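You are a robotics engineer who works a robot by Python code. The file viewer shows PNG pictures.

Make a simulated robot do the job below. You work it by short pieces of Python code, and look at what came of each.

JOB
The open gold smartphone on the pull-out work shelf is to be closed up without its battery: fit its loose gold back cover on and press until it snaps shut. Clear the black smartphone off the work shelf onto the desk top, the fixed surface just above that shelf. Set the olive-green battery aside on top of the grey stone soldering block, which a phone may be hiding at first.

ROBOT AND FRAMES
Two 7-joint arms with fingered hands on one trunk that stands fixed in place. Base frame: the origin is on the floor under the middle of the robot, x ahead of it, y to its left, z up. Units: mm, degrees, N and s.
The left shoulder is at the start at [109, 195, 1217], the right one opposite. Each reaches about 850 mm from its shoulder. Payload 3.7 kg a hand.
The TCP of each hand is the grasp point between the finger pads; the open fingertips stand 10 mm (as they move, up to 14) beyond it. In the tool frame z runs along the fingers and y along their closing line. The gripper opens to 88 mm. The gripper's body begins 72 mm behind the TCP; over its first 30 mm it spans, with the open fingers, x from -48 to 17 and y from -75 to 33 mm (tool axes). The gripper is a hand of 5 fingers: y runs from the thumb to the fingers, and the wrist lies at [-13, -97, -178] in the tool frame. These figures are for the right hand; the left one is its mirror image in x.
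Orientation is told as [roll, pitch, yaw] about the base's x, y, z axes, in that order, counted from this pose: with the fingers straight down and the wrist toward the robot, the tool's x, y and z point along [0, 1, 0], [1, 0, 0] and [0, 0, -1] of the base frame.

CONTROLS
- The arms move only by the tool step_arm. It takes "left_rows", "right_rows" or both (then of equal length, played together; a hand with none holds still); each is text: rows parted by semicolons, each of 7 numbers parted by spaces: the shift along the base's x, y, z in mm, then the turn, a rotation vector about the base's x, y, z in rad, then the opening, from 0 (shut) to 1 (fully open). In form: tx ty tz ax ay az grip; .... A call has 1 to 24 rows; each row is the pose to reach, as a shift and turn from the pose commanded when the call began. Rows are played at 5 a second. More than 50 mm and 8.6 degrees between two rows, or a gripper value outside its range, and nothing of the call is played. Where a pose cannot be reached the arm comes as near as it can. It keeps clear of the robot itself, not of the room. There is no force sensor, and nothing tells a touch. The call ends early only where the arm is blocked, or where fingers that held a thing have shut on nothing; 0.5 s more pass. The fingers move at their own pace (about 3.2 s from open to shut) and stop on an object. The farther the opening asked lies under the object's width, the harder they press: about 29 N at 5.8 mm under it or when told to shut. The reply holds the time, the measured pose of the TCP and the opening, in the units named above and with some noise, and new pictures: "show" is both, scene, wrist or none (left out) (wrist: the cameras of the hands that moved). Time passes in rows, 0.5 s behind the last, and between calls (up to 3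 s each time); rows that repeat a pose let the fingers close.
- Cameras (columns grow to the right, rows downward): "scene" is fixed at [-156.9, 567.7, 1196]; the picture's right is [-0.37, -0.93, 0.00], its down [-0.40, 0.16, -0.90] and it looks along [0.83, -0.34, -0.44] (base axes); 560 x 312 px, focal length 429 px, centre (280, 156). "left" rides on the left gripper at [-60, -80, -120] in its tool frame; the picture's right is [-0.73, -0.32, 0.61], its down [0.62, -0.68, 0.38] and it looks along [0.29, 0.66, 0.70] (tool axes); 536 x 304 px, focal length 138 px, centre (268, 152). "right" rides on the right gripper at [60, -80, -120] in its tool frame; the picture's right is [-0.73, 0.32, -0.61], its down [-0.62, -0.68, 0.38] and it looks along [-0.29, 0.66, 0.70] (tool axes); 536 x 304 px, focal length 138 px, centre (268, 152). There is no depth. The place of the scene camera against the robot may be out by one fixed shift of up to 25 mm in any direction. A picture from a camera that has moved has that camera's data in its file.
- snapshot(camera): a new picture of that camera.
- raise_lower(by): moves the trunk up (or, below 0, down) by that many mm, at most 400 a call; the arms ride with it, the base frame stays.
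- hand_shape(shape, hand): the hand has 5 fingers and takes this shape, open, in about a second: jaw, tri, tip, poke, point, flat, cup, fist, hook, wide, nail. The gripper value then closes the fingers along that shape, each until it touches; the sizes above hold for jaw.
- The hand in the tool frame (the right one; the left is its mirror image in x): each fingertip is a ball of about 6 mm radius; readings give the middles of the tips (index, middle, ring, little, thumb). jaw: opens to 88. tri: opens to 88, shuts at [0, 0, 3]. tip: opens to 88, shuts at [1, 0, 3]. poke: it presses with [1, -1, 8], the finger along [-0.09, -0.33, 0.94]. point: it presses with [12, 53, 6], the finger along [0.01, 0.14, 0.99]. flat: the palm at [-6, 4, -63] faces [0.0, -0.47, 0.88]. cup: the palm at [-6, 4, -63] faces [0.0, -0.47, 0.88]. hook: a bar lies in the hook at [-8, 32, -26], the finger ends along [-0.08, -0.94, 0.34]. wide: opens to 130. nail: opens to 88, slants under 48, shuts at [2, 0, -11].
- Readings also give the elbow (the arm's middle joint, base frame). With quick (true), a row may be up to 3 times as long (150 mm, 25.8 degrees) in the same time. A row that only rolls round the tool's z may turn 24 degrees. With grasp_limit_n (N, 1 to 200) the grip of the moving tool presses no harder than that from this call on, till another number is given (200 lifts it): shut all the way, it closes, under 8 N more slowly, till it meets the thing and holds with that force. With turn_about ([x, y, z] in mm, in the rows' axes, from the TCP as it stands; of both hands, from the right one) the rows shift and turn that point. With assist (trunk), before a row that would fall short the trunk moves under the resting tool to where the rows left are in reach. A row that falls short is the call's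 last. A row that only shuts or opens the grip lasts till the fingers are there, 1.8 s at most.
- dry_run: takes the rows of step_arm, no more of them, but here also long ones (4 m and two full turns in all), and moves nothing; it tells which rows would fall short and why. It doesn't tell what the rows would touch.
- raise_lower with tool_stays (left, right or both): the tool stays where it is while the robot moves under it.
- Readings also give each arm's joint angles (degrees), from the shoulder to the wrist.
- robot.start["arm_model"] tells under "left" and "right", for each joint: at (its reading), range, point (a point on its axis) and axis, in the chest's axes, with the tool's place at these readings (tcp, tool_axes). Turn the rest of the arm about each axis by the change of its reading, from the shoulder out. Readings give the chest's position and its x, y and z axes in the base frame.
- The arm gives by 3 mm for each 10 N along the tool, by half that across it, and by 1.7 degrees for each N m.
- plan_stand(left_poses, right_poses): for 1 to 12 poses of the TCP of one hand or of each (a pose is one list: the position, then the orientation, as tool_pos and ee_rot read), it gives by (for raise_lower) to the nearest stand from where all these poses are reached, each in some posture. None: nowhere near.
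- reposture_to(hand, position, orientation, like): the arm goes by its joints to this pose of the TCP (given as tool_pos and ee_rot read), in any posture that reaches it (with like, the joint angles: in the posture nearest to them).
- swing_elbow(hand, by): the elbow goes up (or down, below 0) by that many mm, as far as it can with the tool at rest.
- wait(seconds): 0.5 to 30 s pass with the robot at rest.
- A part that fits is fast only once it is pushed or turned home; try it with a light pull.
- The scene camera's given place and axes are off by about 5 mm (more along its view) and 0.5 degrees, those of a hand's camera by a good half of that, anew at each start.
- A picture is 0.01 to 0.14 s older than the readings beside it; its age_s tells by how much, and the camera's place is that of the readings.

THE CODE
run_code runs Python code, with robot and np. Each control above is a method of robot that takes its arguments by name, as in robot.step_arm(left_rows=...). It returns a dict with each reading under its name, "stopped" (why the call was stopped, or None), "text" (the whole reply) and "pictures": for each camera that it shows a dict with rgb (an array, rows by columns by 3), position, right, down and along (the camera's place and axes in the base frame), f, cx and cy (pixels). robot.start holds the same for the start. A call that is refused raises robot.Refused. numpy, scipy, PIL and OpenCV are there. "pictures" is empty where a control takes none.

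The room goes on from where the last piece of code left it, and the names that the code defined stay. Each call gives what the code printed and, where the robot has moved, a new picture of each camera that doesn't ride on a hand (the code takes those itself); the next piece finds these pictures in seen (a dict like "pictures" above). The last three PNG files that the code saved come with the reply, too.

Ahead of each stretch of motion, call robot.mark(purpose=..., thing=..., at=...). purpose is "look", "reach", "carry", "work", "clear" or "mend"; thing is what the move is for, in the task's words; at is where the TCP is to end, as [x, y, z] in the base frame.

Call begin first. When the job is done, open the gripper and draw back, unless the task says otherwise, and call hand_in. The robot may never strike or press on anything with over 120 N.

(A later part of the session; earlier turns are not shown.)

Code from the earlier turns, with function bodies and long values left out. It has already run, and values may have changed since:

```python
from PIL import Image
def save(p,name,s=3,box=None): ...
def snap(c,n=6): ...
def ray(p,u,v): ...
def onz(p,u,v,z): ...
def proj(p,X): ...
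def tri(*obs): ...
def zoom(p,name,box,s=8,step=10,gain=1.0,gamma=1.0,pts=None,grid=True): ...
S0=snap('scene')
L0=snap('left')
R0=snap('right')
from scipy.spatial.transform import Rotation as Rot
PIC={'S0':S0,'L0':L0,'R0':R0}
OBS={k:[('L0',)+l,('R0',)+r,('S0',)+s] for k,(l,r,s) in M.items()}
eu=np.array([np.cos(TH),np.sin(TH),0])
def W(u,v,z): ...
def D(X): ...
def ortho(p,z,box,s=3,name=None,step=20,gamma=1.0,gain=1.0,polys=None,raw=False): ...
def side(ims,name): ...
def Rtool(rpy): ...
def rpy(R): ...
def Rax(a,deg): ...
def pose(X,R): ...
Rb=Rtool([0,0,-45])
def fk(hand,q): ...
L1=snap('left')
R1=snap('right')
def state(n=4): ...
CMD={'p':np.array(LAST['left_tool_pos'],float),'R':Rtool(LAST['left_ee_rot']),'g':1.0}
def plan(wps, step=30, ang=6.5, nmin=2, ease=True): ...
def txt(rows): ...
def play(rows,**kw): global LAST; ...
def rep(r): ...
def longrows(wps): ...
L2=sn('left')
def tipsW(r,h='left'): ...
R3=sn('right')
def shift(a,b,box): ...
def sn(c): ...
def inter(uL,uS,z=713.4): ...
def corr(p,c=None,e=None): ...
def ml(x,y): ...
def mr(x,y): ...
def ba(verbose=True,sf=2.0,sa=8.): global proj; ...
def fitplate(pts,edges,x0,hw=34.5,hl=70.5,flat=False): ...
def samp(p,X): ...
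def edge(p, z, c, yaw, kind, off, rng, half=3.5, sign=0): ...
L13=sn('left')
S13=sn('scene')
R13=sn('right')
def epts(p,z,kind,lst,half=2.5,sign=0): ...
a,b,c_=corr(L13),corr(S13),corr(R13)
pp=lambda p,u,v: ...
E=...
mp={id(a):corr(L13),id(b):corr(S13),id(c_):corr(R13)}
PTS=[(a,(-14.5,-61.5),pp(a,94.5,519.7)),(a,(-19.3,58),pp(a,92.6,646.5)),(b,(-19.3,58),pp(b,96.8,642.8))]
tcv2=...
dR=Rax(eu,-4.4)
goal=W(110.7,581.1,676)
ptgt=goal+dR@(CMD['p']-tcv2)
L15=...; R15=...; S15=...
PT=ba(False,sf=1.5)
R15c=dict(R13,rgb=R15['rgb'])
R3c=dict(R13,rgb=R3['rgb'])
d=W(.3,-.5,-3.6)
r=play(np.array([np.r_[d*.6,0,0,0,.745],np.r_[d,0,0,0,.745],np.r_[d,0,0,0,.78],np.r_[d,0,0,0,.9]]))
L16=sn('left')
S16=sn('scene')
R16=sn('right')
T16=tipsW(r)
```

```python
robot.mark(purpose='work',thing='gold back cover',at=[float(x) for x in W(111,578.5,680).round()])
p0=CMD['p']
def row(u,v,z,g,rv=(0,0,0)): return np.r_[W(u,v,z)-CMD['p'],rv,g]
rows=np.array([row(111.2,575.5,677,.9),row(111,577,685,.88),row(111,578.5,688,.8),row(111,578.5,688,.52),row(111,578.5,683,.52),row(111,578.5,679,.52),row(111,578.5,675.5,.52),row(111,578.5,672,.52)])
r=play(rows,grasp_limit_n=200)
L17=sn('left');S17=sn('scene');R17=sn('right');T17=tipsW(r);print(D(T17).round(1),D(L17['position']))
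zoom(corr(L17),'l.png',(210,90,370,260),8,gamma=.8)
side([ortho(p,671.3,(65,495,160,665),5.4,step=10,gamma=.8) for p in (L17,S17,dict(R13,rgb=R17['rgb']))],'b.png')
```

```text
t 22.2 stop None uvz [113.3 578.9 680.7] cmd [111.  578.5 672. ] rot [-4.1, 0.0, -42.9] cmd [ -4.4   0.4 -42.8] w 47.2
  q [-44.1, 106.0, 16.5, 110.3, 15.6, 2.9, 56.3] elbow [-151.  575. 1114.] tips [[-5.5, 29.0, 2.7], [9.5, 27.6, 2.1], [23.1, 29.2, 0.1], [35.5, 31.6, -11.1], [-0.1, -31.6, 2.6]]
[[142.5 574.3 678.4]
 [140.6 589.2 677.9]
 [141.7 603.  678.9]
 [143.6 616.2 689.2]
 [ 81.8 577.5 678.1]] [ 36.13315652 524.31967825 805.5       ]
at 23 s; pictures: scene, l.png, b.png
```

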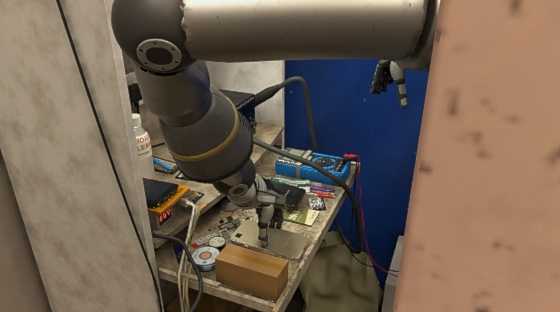

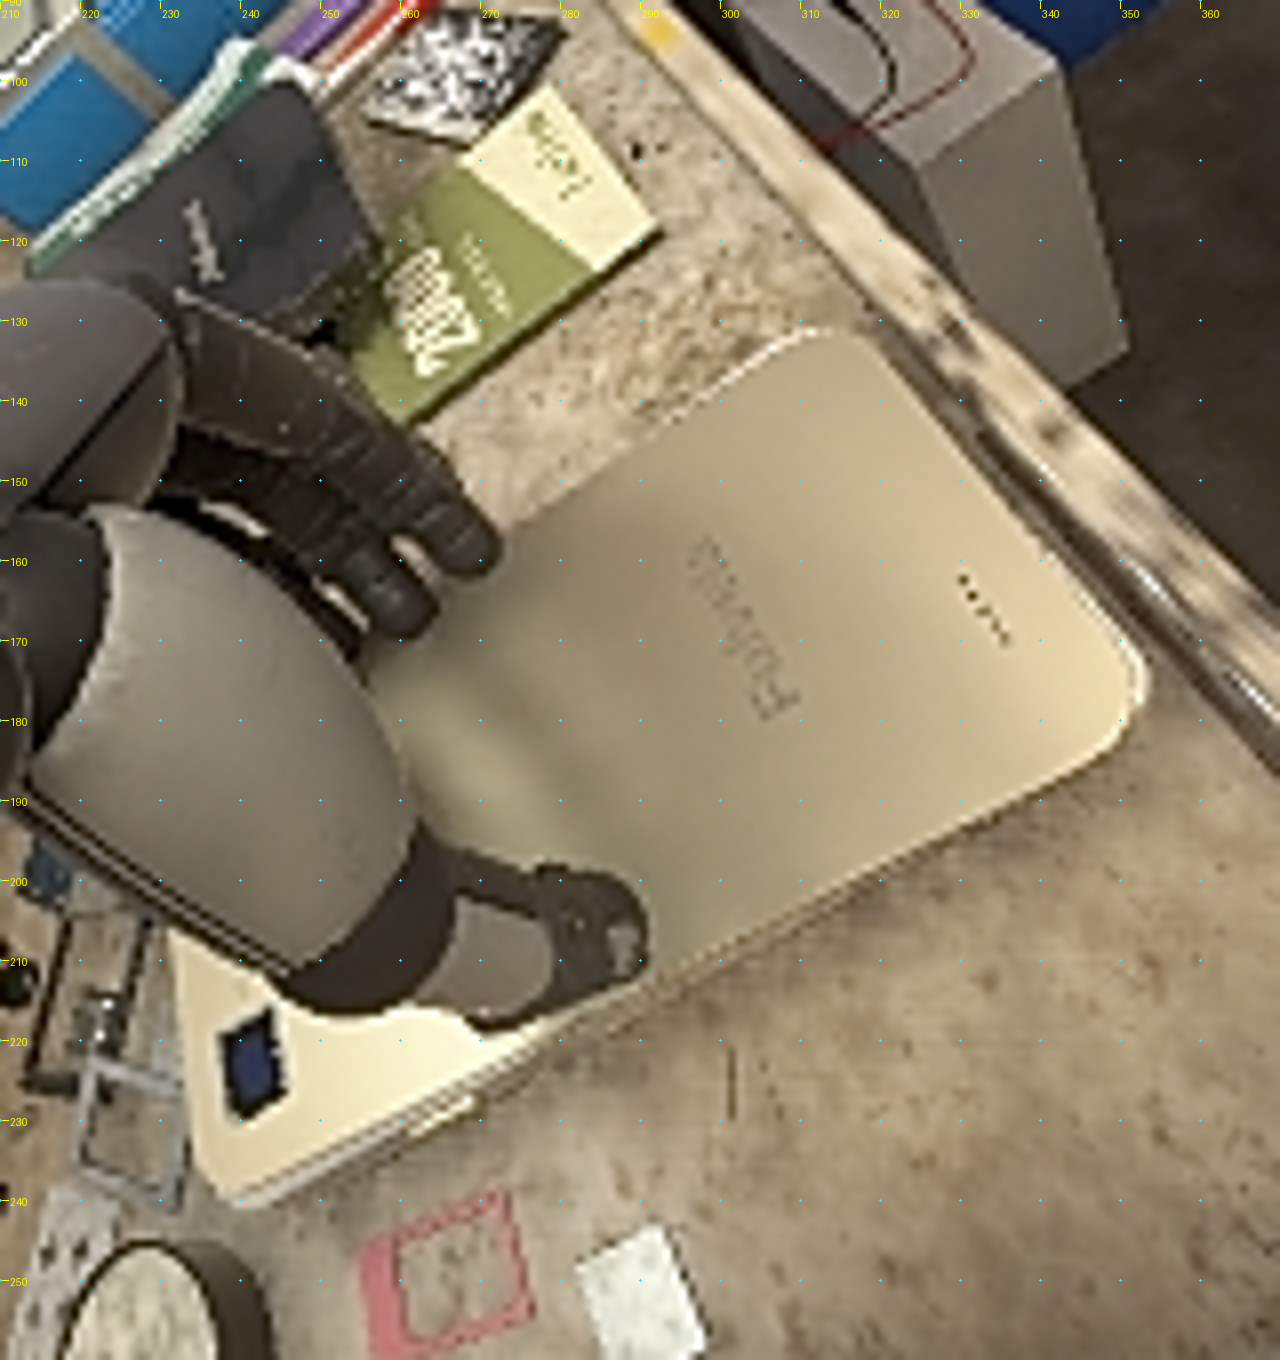

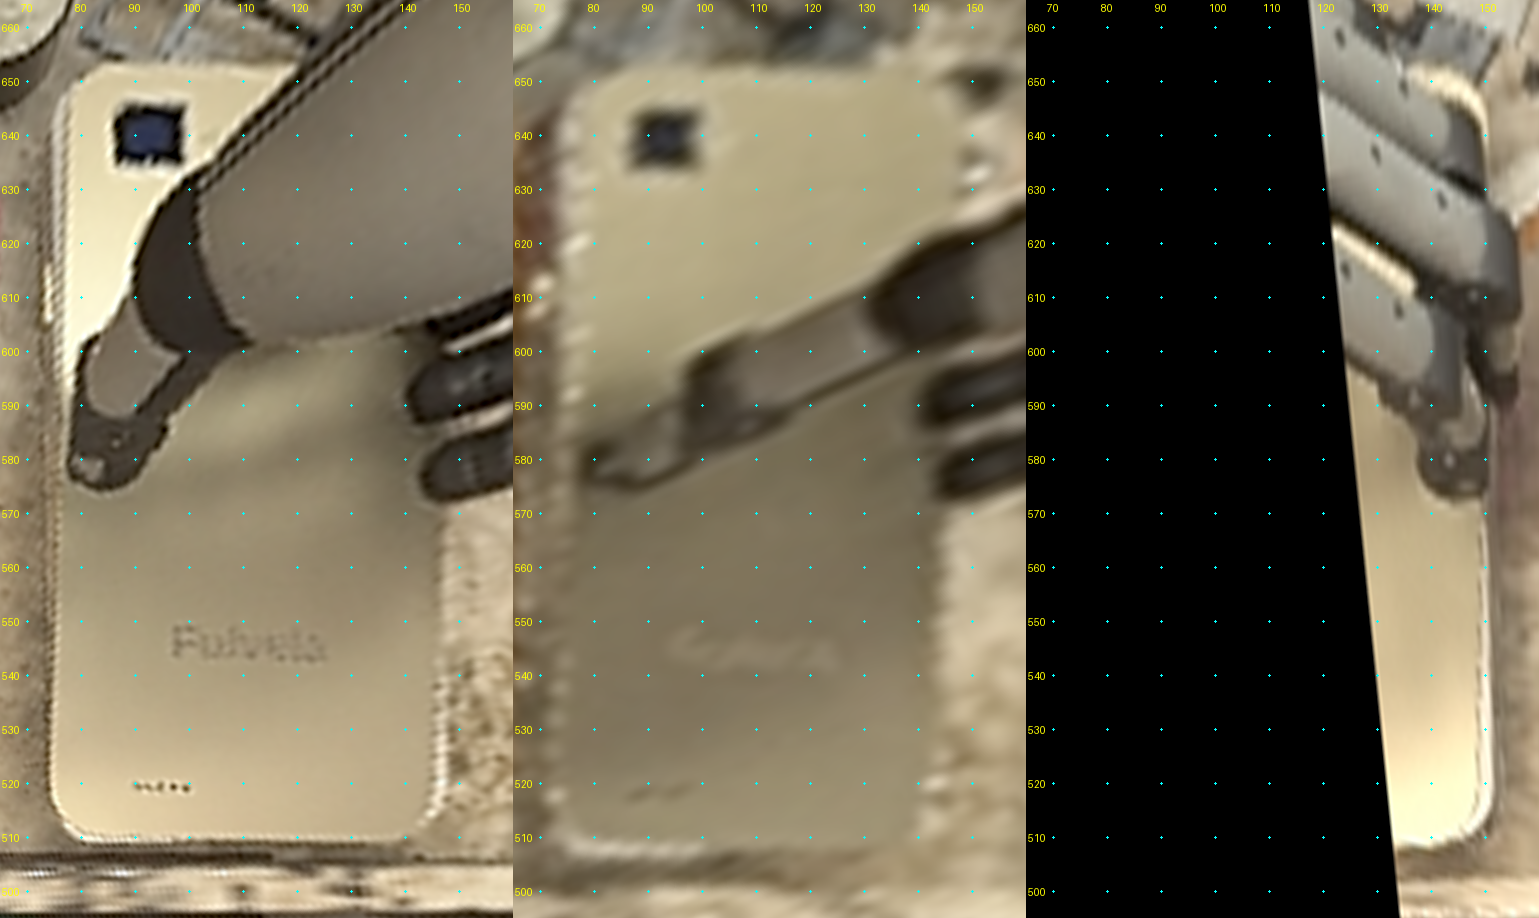

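```python
robot.mark(purpose='work',thing='gold back cover',at=[float(x) for x in W(111,578.5,688).round()])
r=play(np.array([row(111,578.5,679,.52),row(111,578.5,688,.52)]))
L18=sn('left');S18=sn('scene');R18=sn('right');T18=tipsW(r);print(D(T18).round(1),D(L18['position']))
for nm,s_ in (('press',S17),('off',S18)): print(nm,shift(S16,s_,(231,230,246,241)),shift(S16,s_,(277,238,297,253)),shift(S16,s_,(295,205,325,228)))
zoom(corr(L18),'l.png',(210,90,370,260),8,gamma=.8)
side([ortho(p,671.3,(65,495,160,665),5.4,step=10,gamma=.8) for p in (L18,S18,dict(R13,rgb=R18['rgb']))],'b.png')
```

```text
t 23.5 stop None uvz [110.2 577.7 688.9] cmd [111.  578.5 688. ] rot [-4.4, 0.2, -42.8] cmd [ -4.4   0.4 -42.8] w 45.3
  q [-37.5, 106.1, 10.2, 111.8, 15.6, 3.1, 56.9] elbow [-153.  574. 1122.] tips [[-5.5, 29.0, 2.7], [10.2, 32.9, 5.6], [23.1, 29.2, 0.1], [35.5, 31.6, -11.1], [0.6, -27.3, 2.4]]
[[139.4 573.1 686.5]
 [142.6 588.7 682.4]
 [138.5 601.8 686.9]
 [140.4 615.1 697.1]
 [ 82.9 577.1 686.6]] [ 32.45620126 526.15815588 813.1       ]
Traceback (most recent call last):
  File "code34", line 5, in <module>
    for nm,s_ in (('press',S17),('off',S18)): print(nm,shift(S16,s_,(231,230,246,241)),shift(S16,s_,(277,238,297,253)),shift(S16,s_,(295,205,325,228)))
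                                                                                       ~~~~~^^^^^^^^^^^^^^^^^^^^^^^^^^
  File "code12", line 11, in shift
    return cv2.findTransformECC(g(a),g(b),Wm,cv2.MOTION_TRANSLATION,(3,100,1e-6))[1][:,2].round(2)
           ~~~~~~~~~~~~~~~~~~~~^^^^^^^^^^^^^^^^^^^^^^^^^^^^^^^^^^^^^^^^^^^^^^^^^^
cv2.error: OpenCV(4.12.0) /io/opencv/modules/video/src/ecc.cpp:589: error: (-7:Iterations do not converge) The algorithm stopped before its convergence. The correlation is going to be minimized. Images may be uncorrelated or non-overlapped in function 'findTransformECC'
at 24 s; pictures: scene
```

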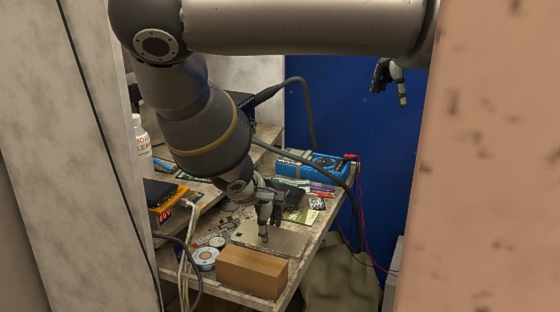

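```python
for nm,s_ in (('press',S17),('off',S18)): print(nm,shift(S16,s_,(233,231,245,240)),shift(S16,s_,(295,205,325,228)))
zoom(corr(L18),'l.png',(210,90,370,260),8,gamma=.8)
side([ortho(p,671.3,(65,495,160,665),5.4,step=10,gamma=.8) for p in (L18,S18,dict(R13,rgb=R18['rgb']))],'b.png')
ims=[Image.fromarray(p['rgb'].astype(np.uint8)).crop((222,215,317,270)).resize((950,550),Image.BICUBIC) for p in (S16,S17,S18)]
o=Image.new('RGB',(950,1650));[o.paste(i,(0,550*k)) for k,i in enumerate(ims)];o.save('c.png')
```

```text
press [-0.06  0.7 ] [0.02 0.01]
off [ 0.29 -0.13] [-0.    0.01]
at 24 s; pictures: l.png, b.png, c.png
```

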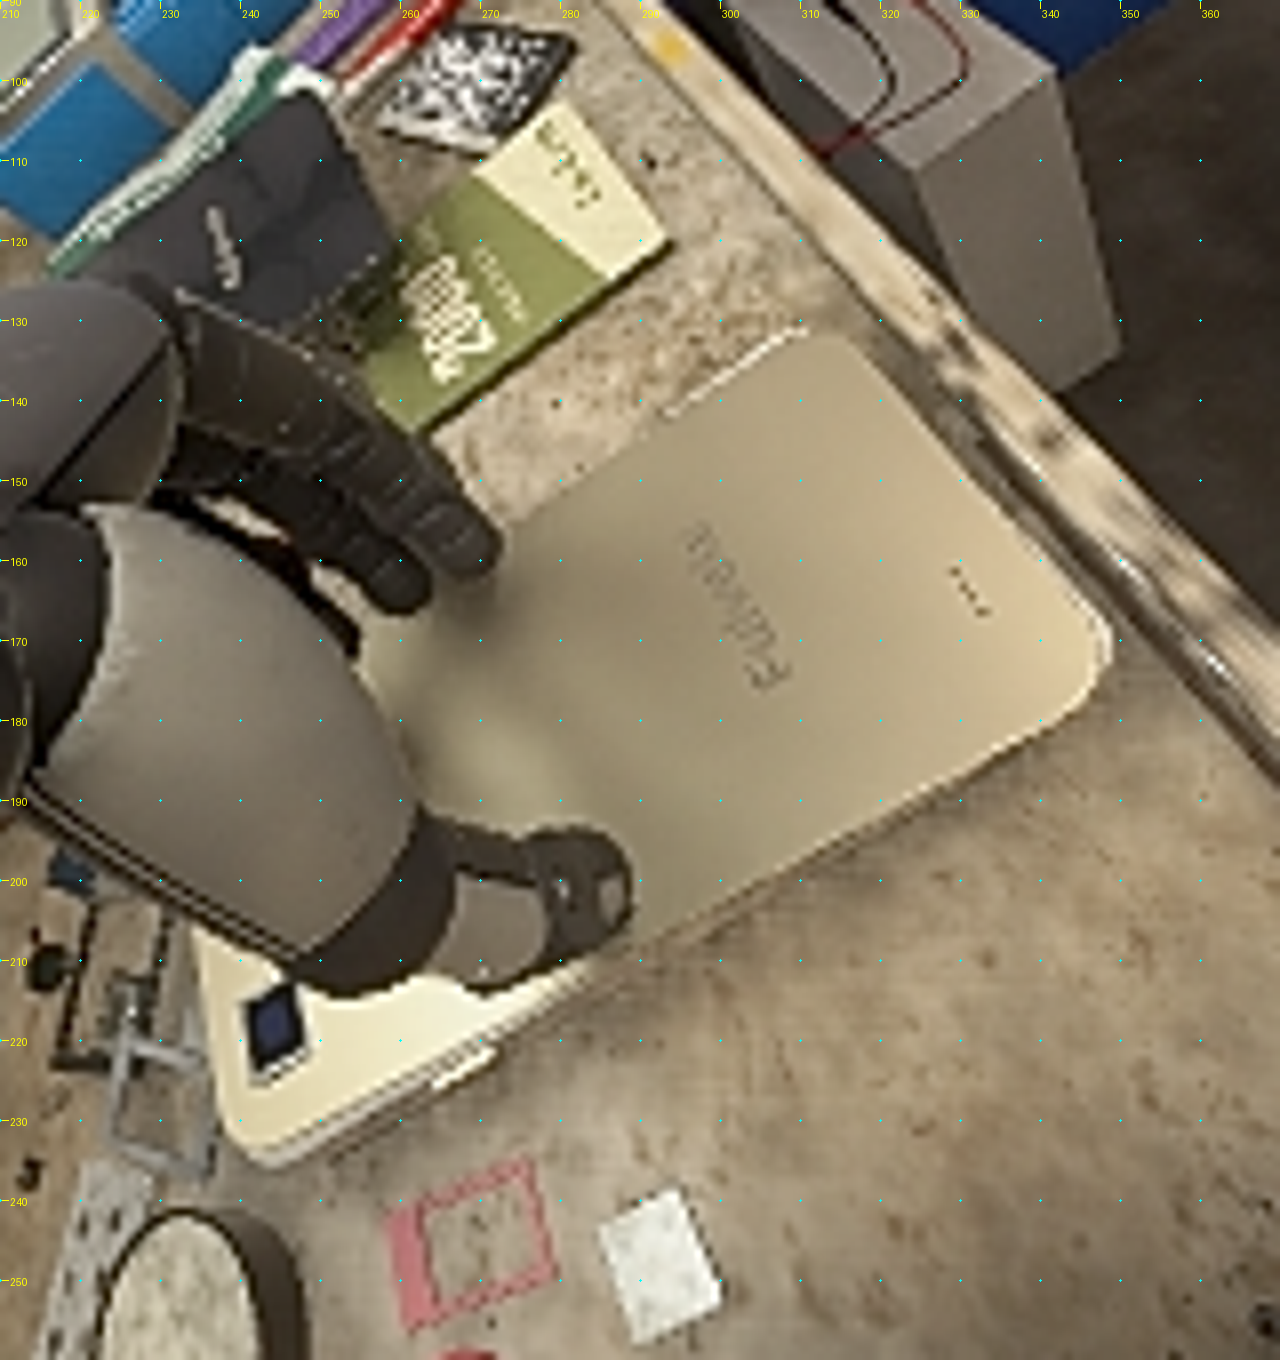

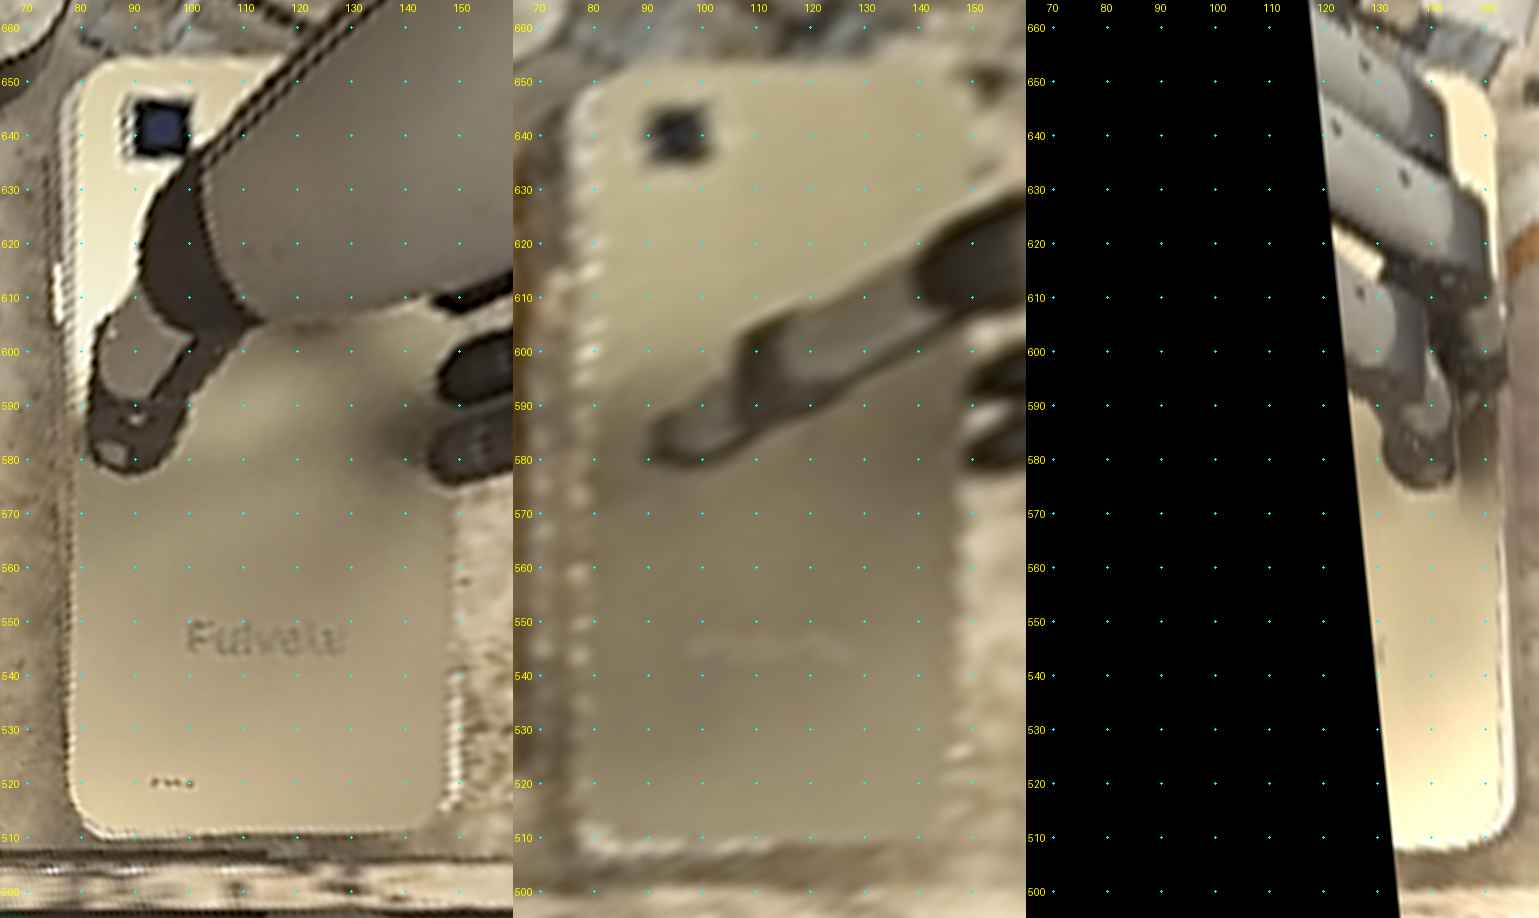

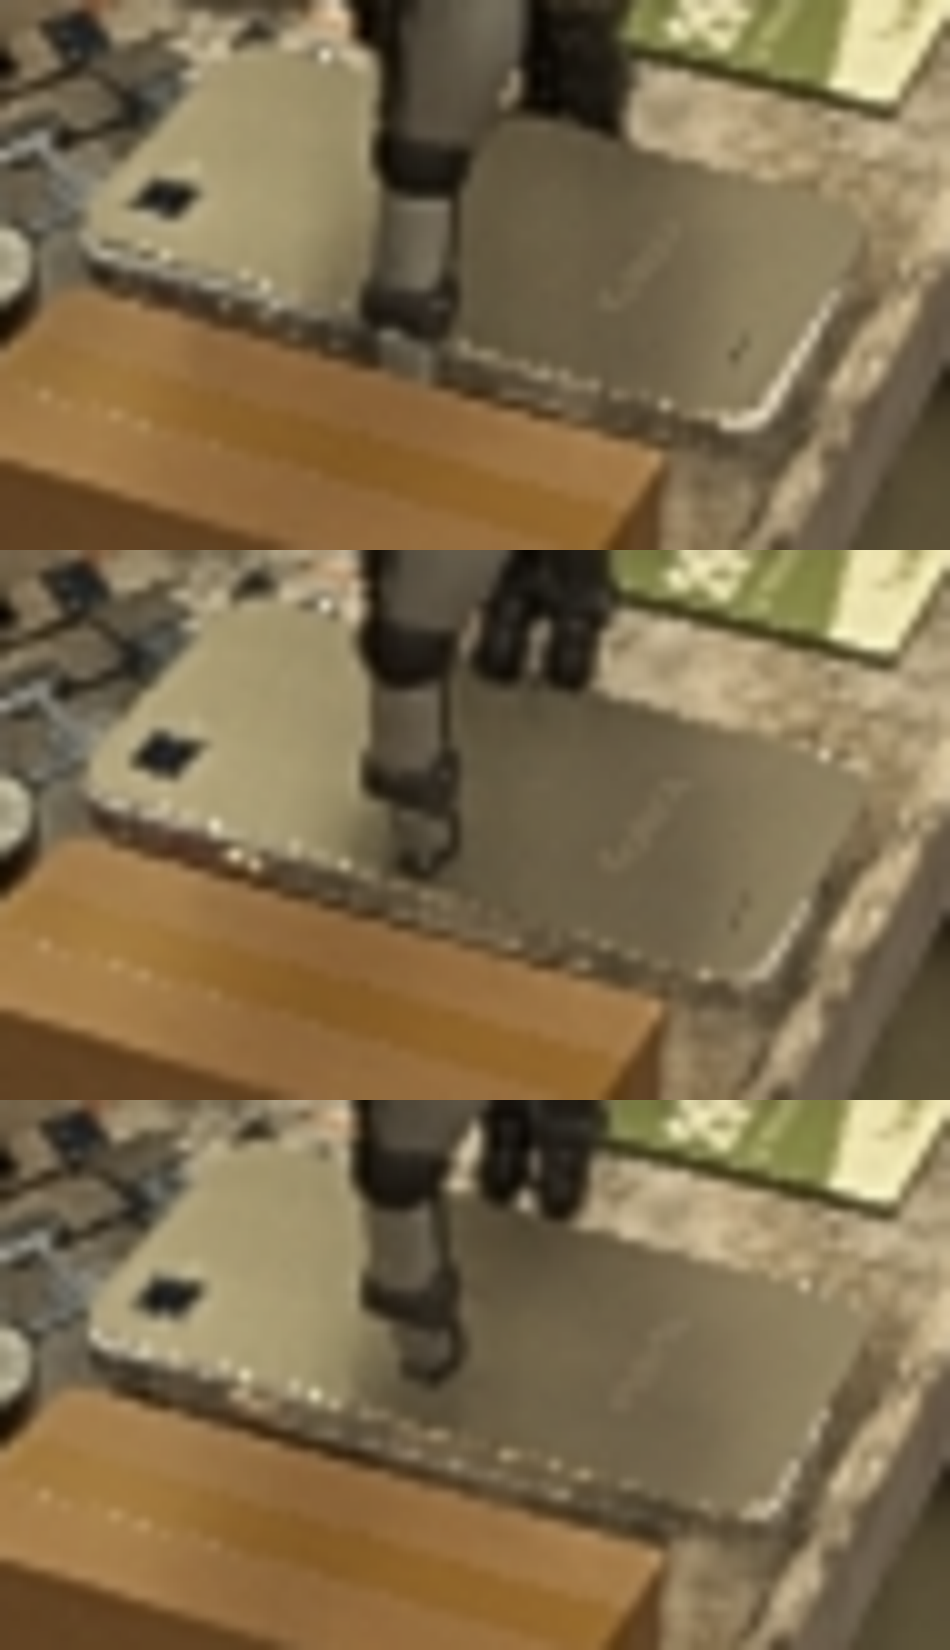

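```python
robot.mark(purpose='work',thing='gold back cover',at=[float(x) for x in W(113.6,578,680.5).round()])
rv=Rot.from_matrix(Rtool([-3,0.2,-45.4])@CMD['R'].T).as_rotvec()
r=play(np.array([row(112,578.5,689,.6,rv*.4),row(112,578.5,689,.93,rv*.4),row(113.6,578,682,.93,rv),row(113.6,578,676,.93,rv),row(113.6,578,676,.745,rv)]),grasp_limit_n=4)
L19=sn('left');S19=sn('scene');R19=sn('right');print(D(tipsW(r)).round(1))
if not r['stopped']:
    r=play(np.array([[0,0,2,0,0,0,.745],[0,0,4,0,0,0,.745]]))
L20=sn('left');S20=sn('scene');R20=sn('right');print(D(tipsW(r)).round(1))
def crops(ps,box,s,name,vert=False,g=.8):
    ims=[Image.fromarray(((p['rgb']/255)**g*255).astype(np.uint8)).crop(box).resize(((box[2]-box[0])*s,(box[3]-box[1])*s),Image.BICUBIC) for p in ps]
    if not vert: return side(ims,name)
    o=Image.new('RGB',(ims[0].width,ims[0].height*len(ims)));[o.paste(i,(0,i.height*k)) for k,i in enumerate(ims)];o.save(name)
crops([L19,L20],(210,100,365,255),5,'l.png');crops([S19,S20],(222,215,317,270),10,'s.png',True);crops([R19,R20],(0,80,90,200),8,'r.png',g=1)
```

```text
t 26.3 stop None uvz [112.4 577.9 674.9] cmd [113.6 578.  676. ] rot [-2.9, 0.3, -45.2] cmd [ -3.    0.2 -45.4] w 76.4
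  q [-45.2, 106.3, 17.1, 110.2, 14.5, 2.8, 54.7] elbow [-149.  575. 1113.] tips [[-4.9, 44.4, 3.9], [8.6, 41.8, 2.8], [23.1, 41.3, 0.1], [35.7, 40.6, -12.3], [0.2, -39.8, 2.9]]
[[156.7 572.7 671. ]
 [154.2 586.2 671.4]
 [153.7 600.8 673.4]
 [153.1 614.1 685.2]
 [ 72.5 578.1 672.2]]
t 27.2 stop None uvz [113.5 577.5 679.8] cmd [113.6 578.  680. ] rot [-2.9, 0.2, -45.2] cmd [ -3.    0.2 -45.4] w 74.0
  q [-43.2, 106.4, 15.4, 110.8, 14.6, 2.7, 55.0] elbow [-152.  572. 1115.] tips [[-5.3, 43.5, 4.1], [9.0, 40.7, 2.3], [23.1, 38.8, -0.2], [35.4, 40.1, -12.4], [-0.2, -37.2, 3.0]]
[[157.  571.8 675.8]
 [154.2 586.2 676.9]
 [152.4 600.4 678.7]
 [153.8 613.3 690.3]
 [ 76.3 577.3 676.9]]
at 27 s; pictures: scene, l.png, s.png, r.png
```

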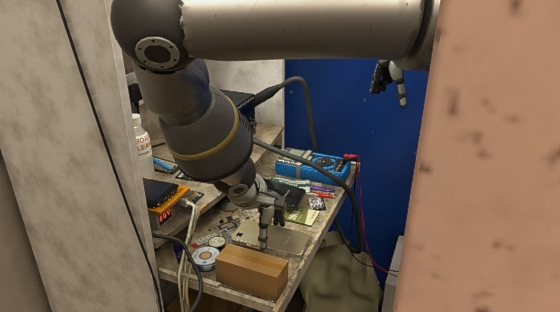

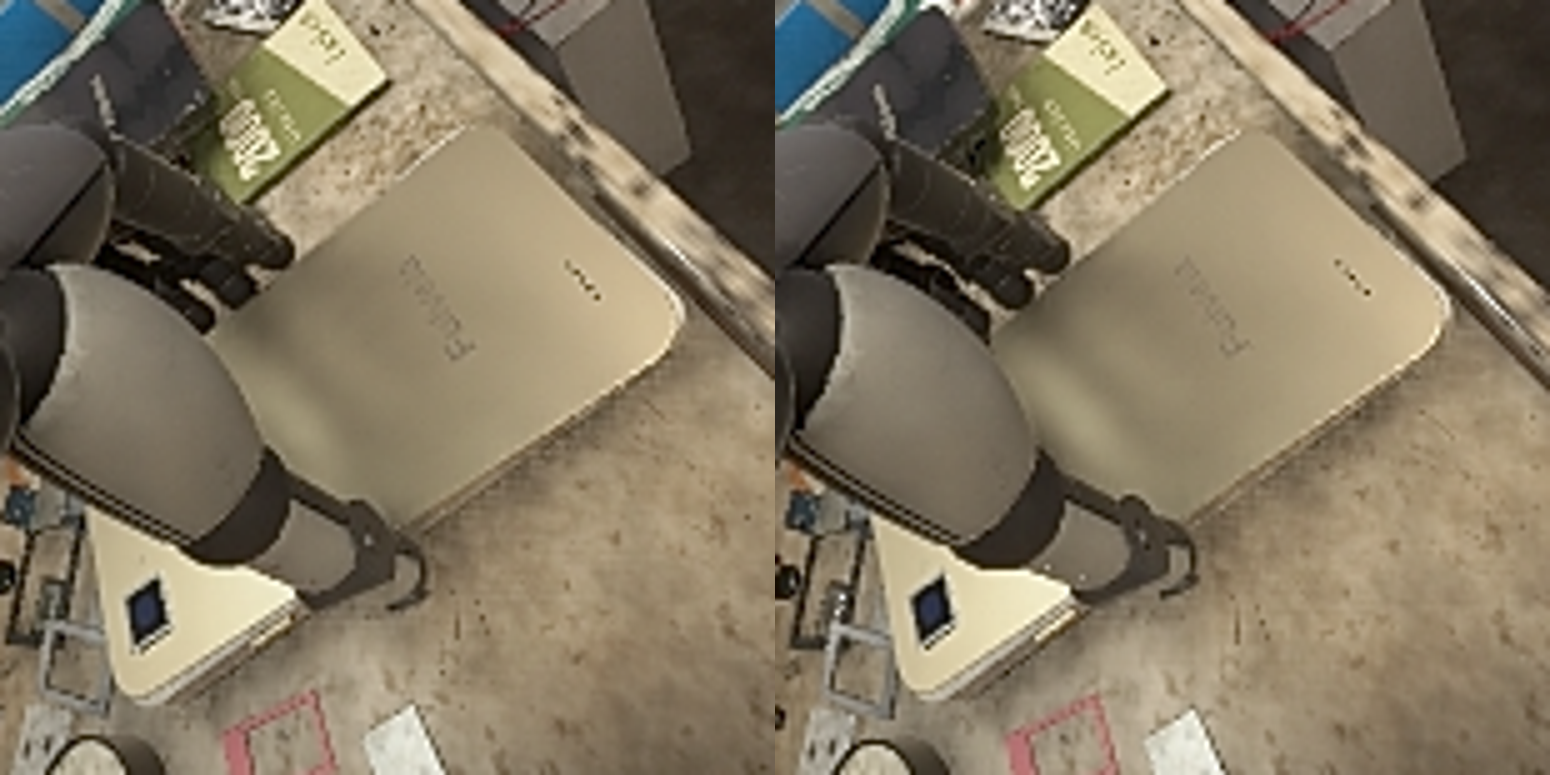

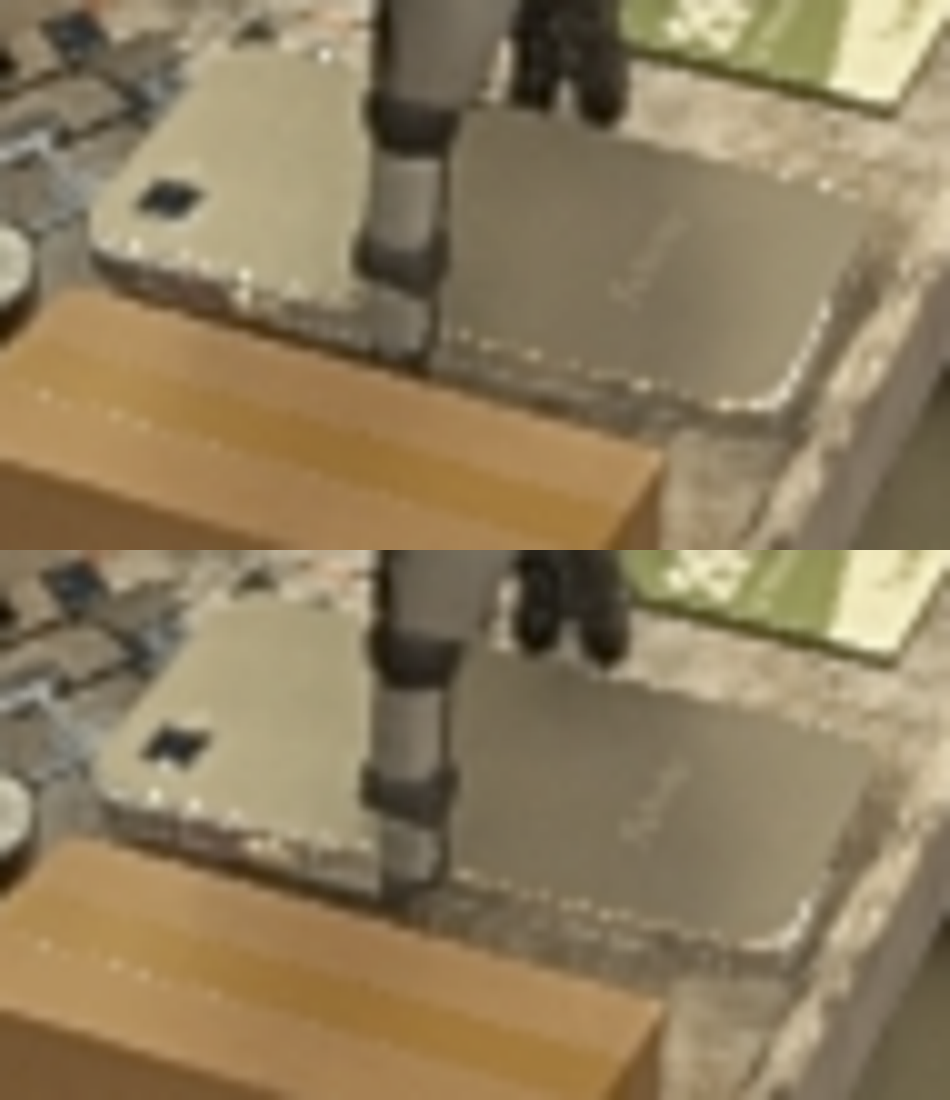

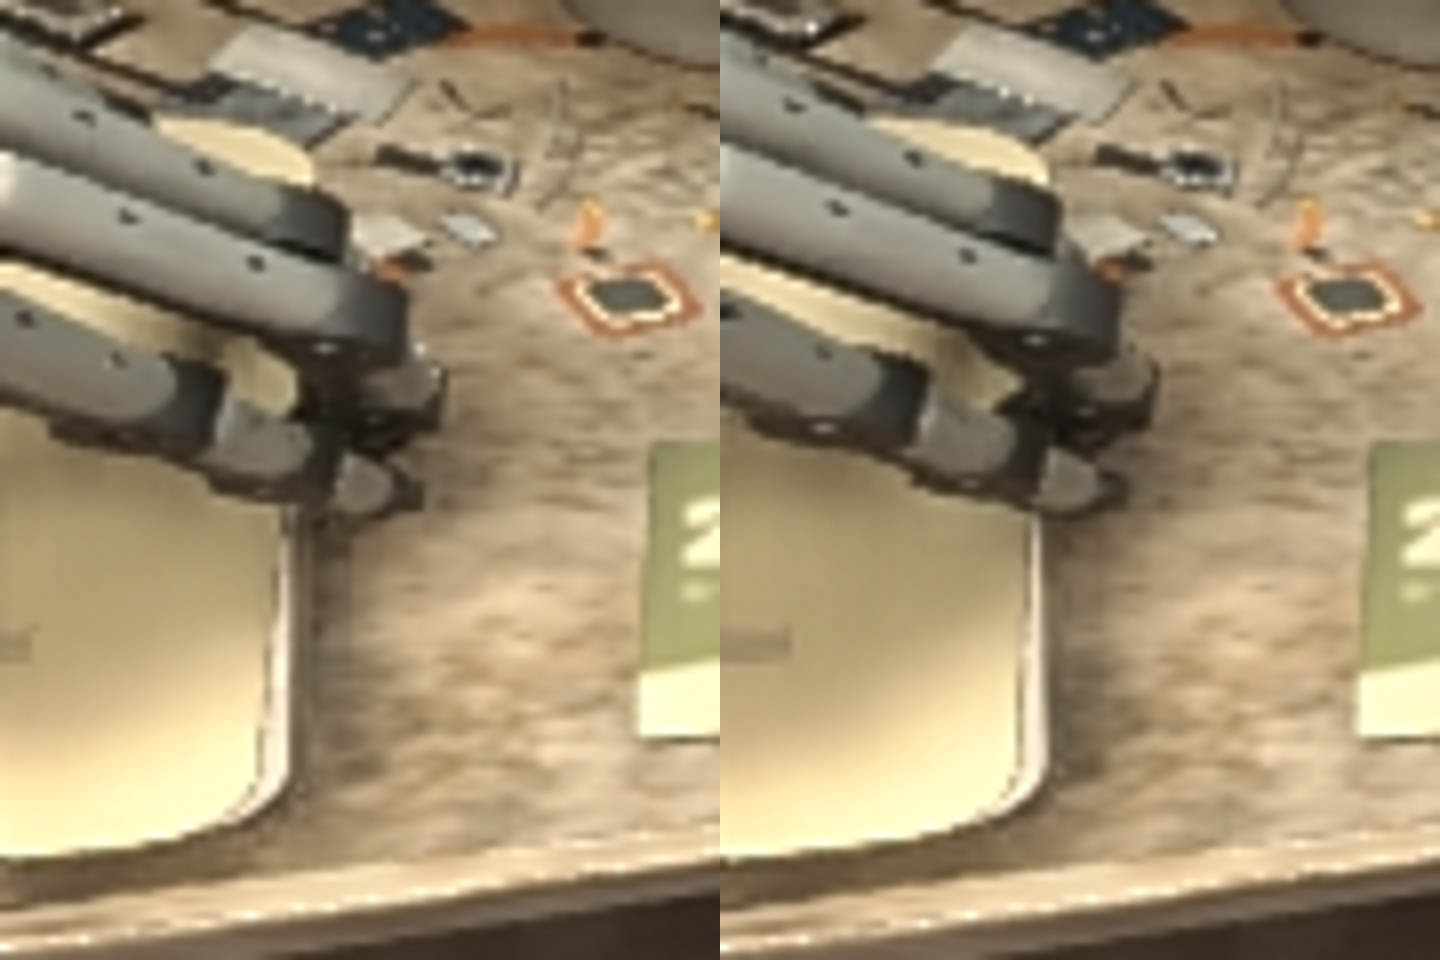

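```python
PT=ba(False,sf=1.5)
for k in ['blogo','bflash','purple','fr_a','fr_b','fr_c','st_fl','bat_cn','bat_on','bat_cf','spot']: print(k,D(PT[k]).round(1))
print('lid',D(tri((corr(L0),300.4,93.5),(corr(R0),129.5,72.5),(corr(S0),228.5,146))[0]))
print('cap',D(tri((corr(L0),243,115.5),(corr(S0),134,116))[0]))
side([ortho(p,688.3,(195,540,325,730),3,gamma=0.55,step=10) for p in (L1,L18,S0,R13)],'a.png')
side([ortho(p,734.5,(100,670,360,990),3,gamma=0.8) for p in (R0,L0)],'b.png')
zoom(L18,'c.png',(60,20,300,200),6,gamma=.55,grid=False)
```

```text
{'scene': array([-3.62, 10.75, 24.19, -0.18,  0.04,  0.09, -1.42]), 'left': array([-1.17, -0.33, -0.37,  0.01,  0.1 , -0.11,  0.41]), 'right': array([ 2.17, -0.77,  5.86, -0.15,  0.16, -0.05,  1.48])} cost 141.10641332634412 
 sd [1.99 2.27 7.04 0.17 0.14 0.13 0.87 0.47 0.46 1.38 0.13 0.14 0.12 0.48
 0.47 0.5  1.45 0.17 0.16 0.11 0.75]
blogo [253.3 603.2 686.2]
bflash [243.2 696.9 689.2]
purple [143.  696.  734.7]
fr_a [207.1 715.9 734.9]
fr_b [159.1 710.8 734.8]
fr_c [147.2 817.6 736. ]
st_fl [310.8 762.2 844.4]
bat_cn [192.  522.8 662.6]
bat_on [191.8 588.8 663. ]
bat_cf [247.9 523.2 663. ]
spot [216.5 517.  659.4]
lid [254.69986258 744.44201923 777.        ]
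cap [118.44038585 878.0144902  877.5       ]
at 27 s; pictures: a.png, b.png, c.png
```

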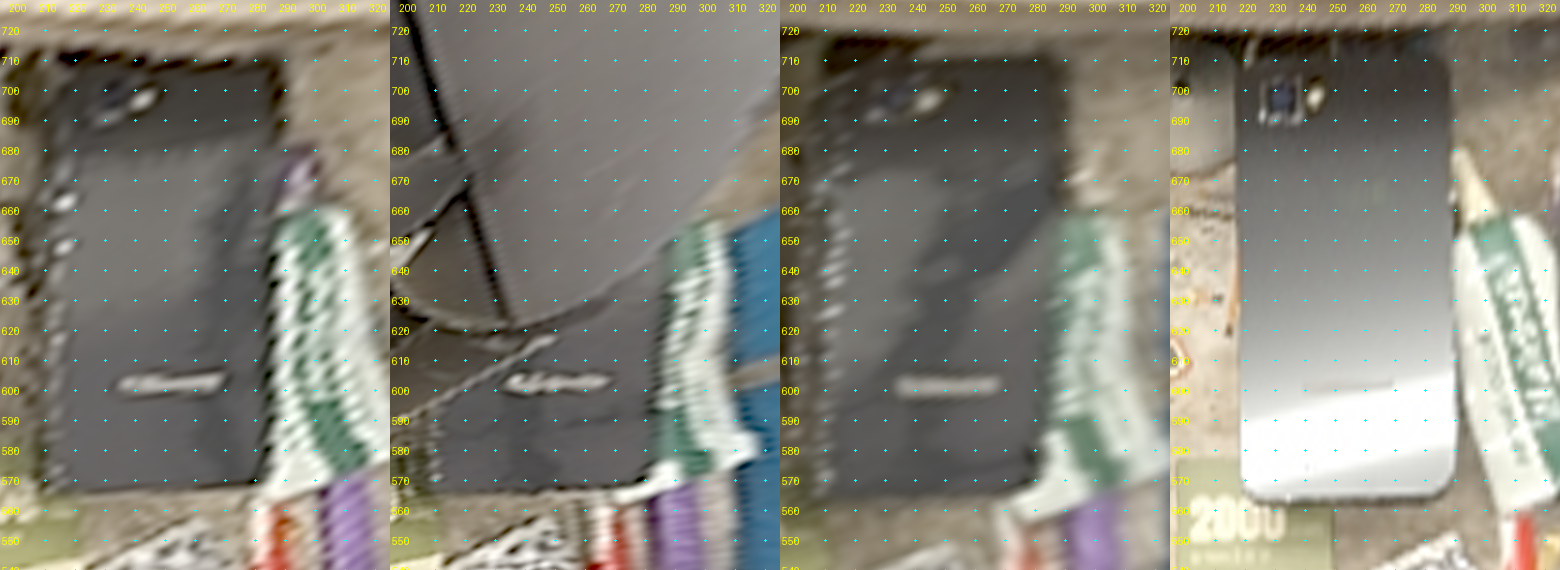

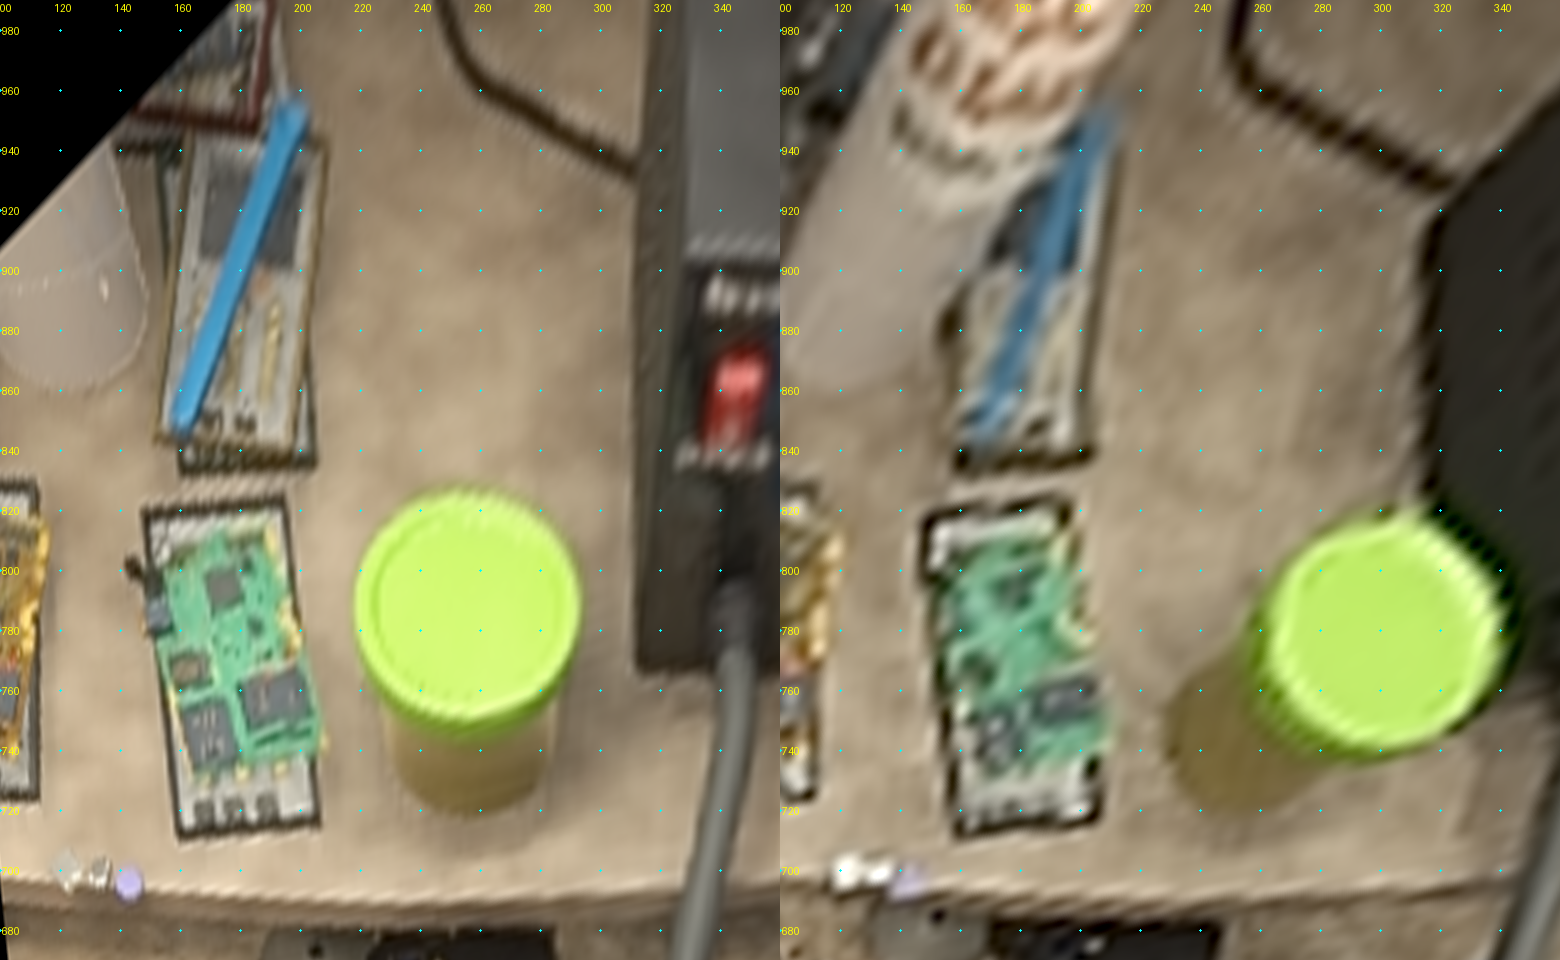

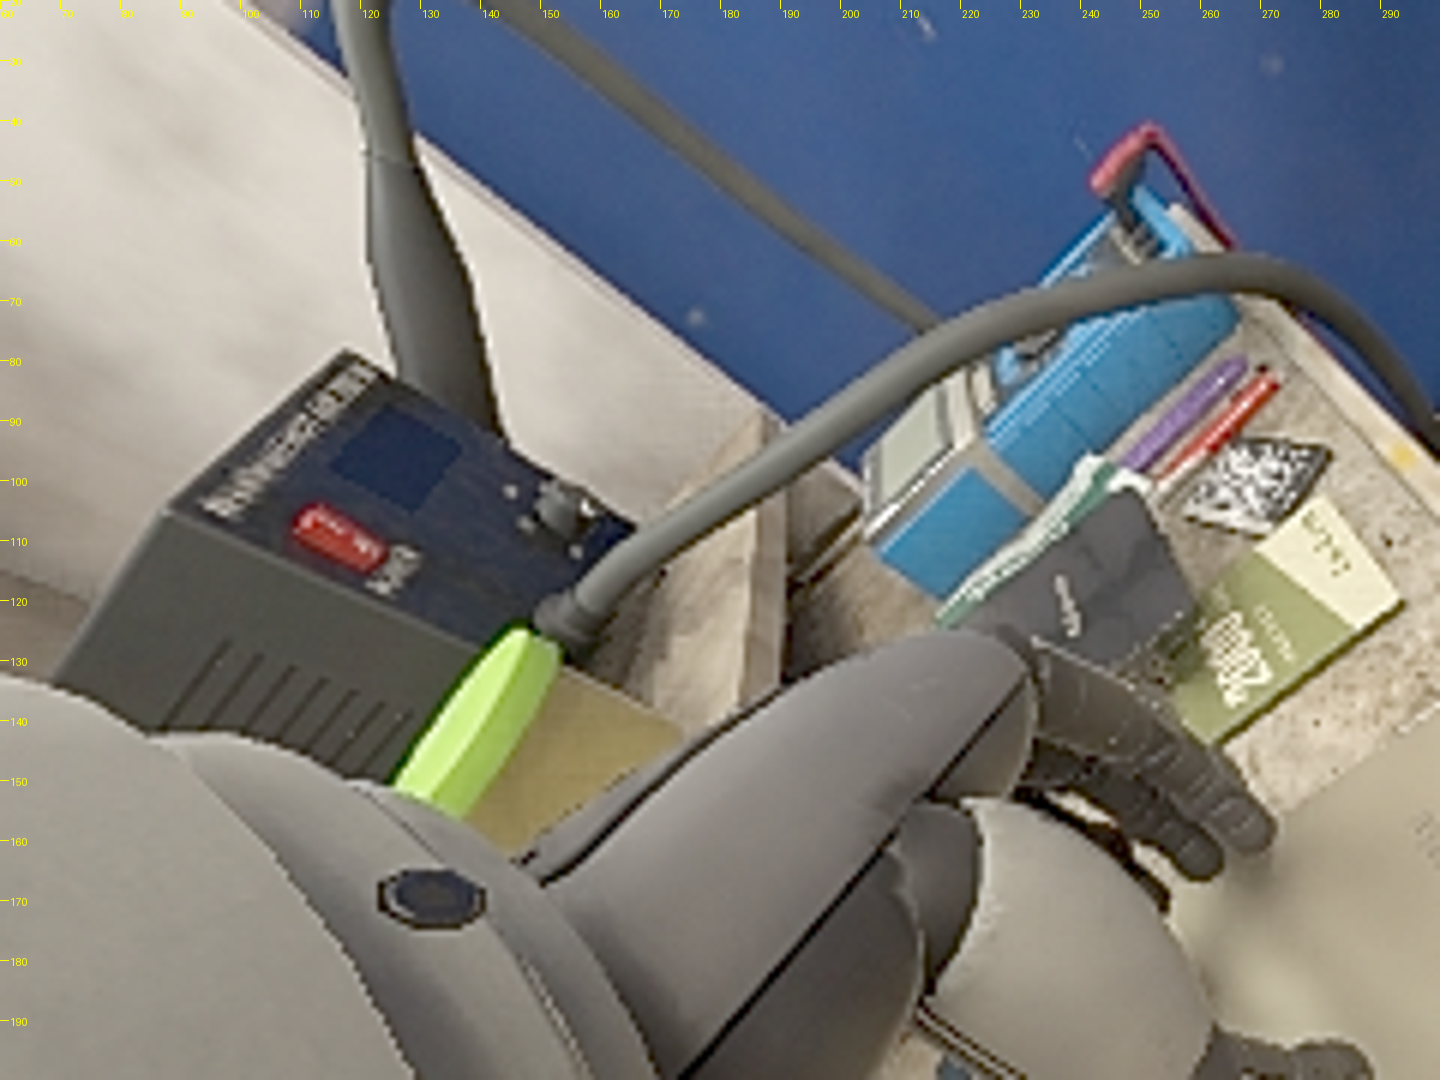

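```python
side([ortho(R13,672,(270,540,370,700),5,step=10),ortho(R0,672,(270,540,370,700),5,step=10),ortho(L0,672,(270,540,370,700),5,step=10)],'a.png')
def curve_tri(pa,A,pb,Bp):
    from scipy.interpolate import interp1d
    t=np.linspace(0,len(Bp)-1,400);B=interp1d(np.arange(len(Bp)),np.array(Bp),axis=0,kind='quadratic')(t)
    for a in A:
        res=[tri((pa,*a),(pb,*b)) for b in B];i=int(np.argmin([x[1][0] for x in res]));print(D(res[i][0]).round(),res[i][1])
curve_tri(corr(L18),[(160,117),(180,103),(200,90),(220,77),(240,69),(260,65.5)],corr(R0),[(173,86),(173.8,95),(172,110),(170,125),(170,140),(173,155),(178,170),(184,185)])
for p,uvs in ((L0,[(0,50),(185,134),(300,187)]),(S0,[(114,0),(137,165),(160,312)]),(L2,[(160,291),(335,242)])):
    for uv in uvs:
        o,d=ray(corr(p),*uv); o=D(o);d=D(d); print(p['cam'],uv,[(o+d*(v-o[1])/d[1]).round() for v in (700,720)])
print(robot.dry_run(left_rows=txt(longrows([(W(113,578,705),Rb),(W(252,605,705),Rb),(W(252,605,685),Rb),(W(245,565,705),Rb),(W(240,565,815),Rb),(W(240,700,815),Rb),(W(246,825,815),Rb),(W(248,825,740),Rb)])))['text'])
```

```text
[340. 738. 761.] [0.1, 0.1]
[332. 680. 754.] [0.0, 0.0]
[323. 629. 747.] [0.1, 0.1]
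[321. 584. 738.] [0.0, 0.0]
[328. 547. 722.] [0.1, 0.1]
[340. 513. 698.] [0.1, 0.1]
left (0, 50) [array([ -58.,  700., 1181.]), array([ -54.,  720., 1188.])]
left (185, 134) [array([ -57.,  700., 1056.]), array([ -53.,  720., 1051.])]
left (300, 187) [array([-56., 700., 712.]), array([-52., 720., 674.])]
scene (114, 0) [array([ -73.,  700., 1120.]), array([ -52.,  720., 1118.])]
scene (137, 165) [array([-81., 700., 898.]), array([-60., 720., 884.])]
scene (160, 312) [array([-85., 700., 615.]), array([-65., 720., 587.])]
left (160, 291) [array([-54., 700., 792.]), array([-52., 720., 784.])]
left (335, 242) [array([-53., 700., 109.]), array([-50., 720.,  37.])]
every row is in reach
left fingertips at the last pose, as now bent (base frame): [[786.0, 374.0, 736.0], [794.0, 385.0, 737.0], [803.0, 397.0, 740.0], [812.0, 404.0, 752.0], [732.0, 435.0, 737.0]]
at 27 s; pictures: scene, a.png
```

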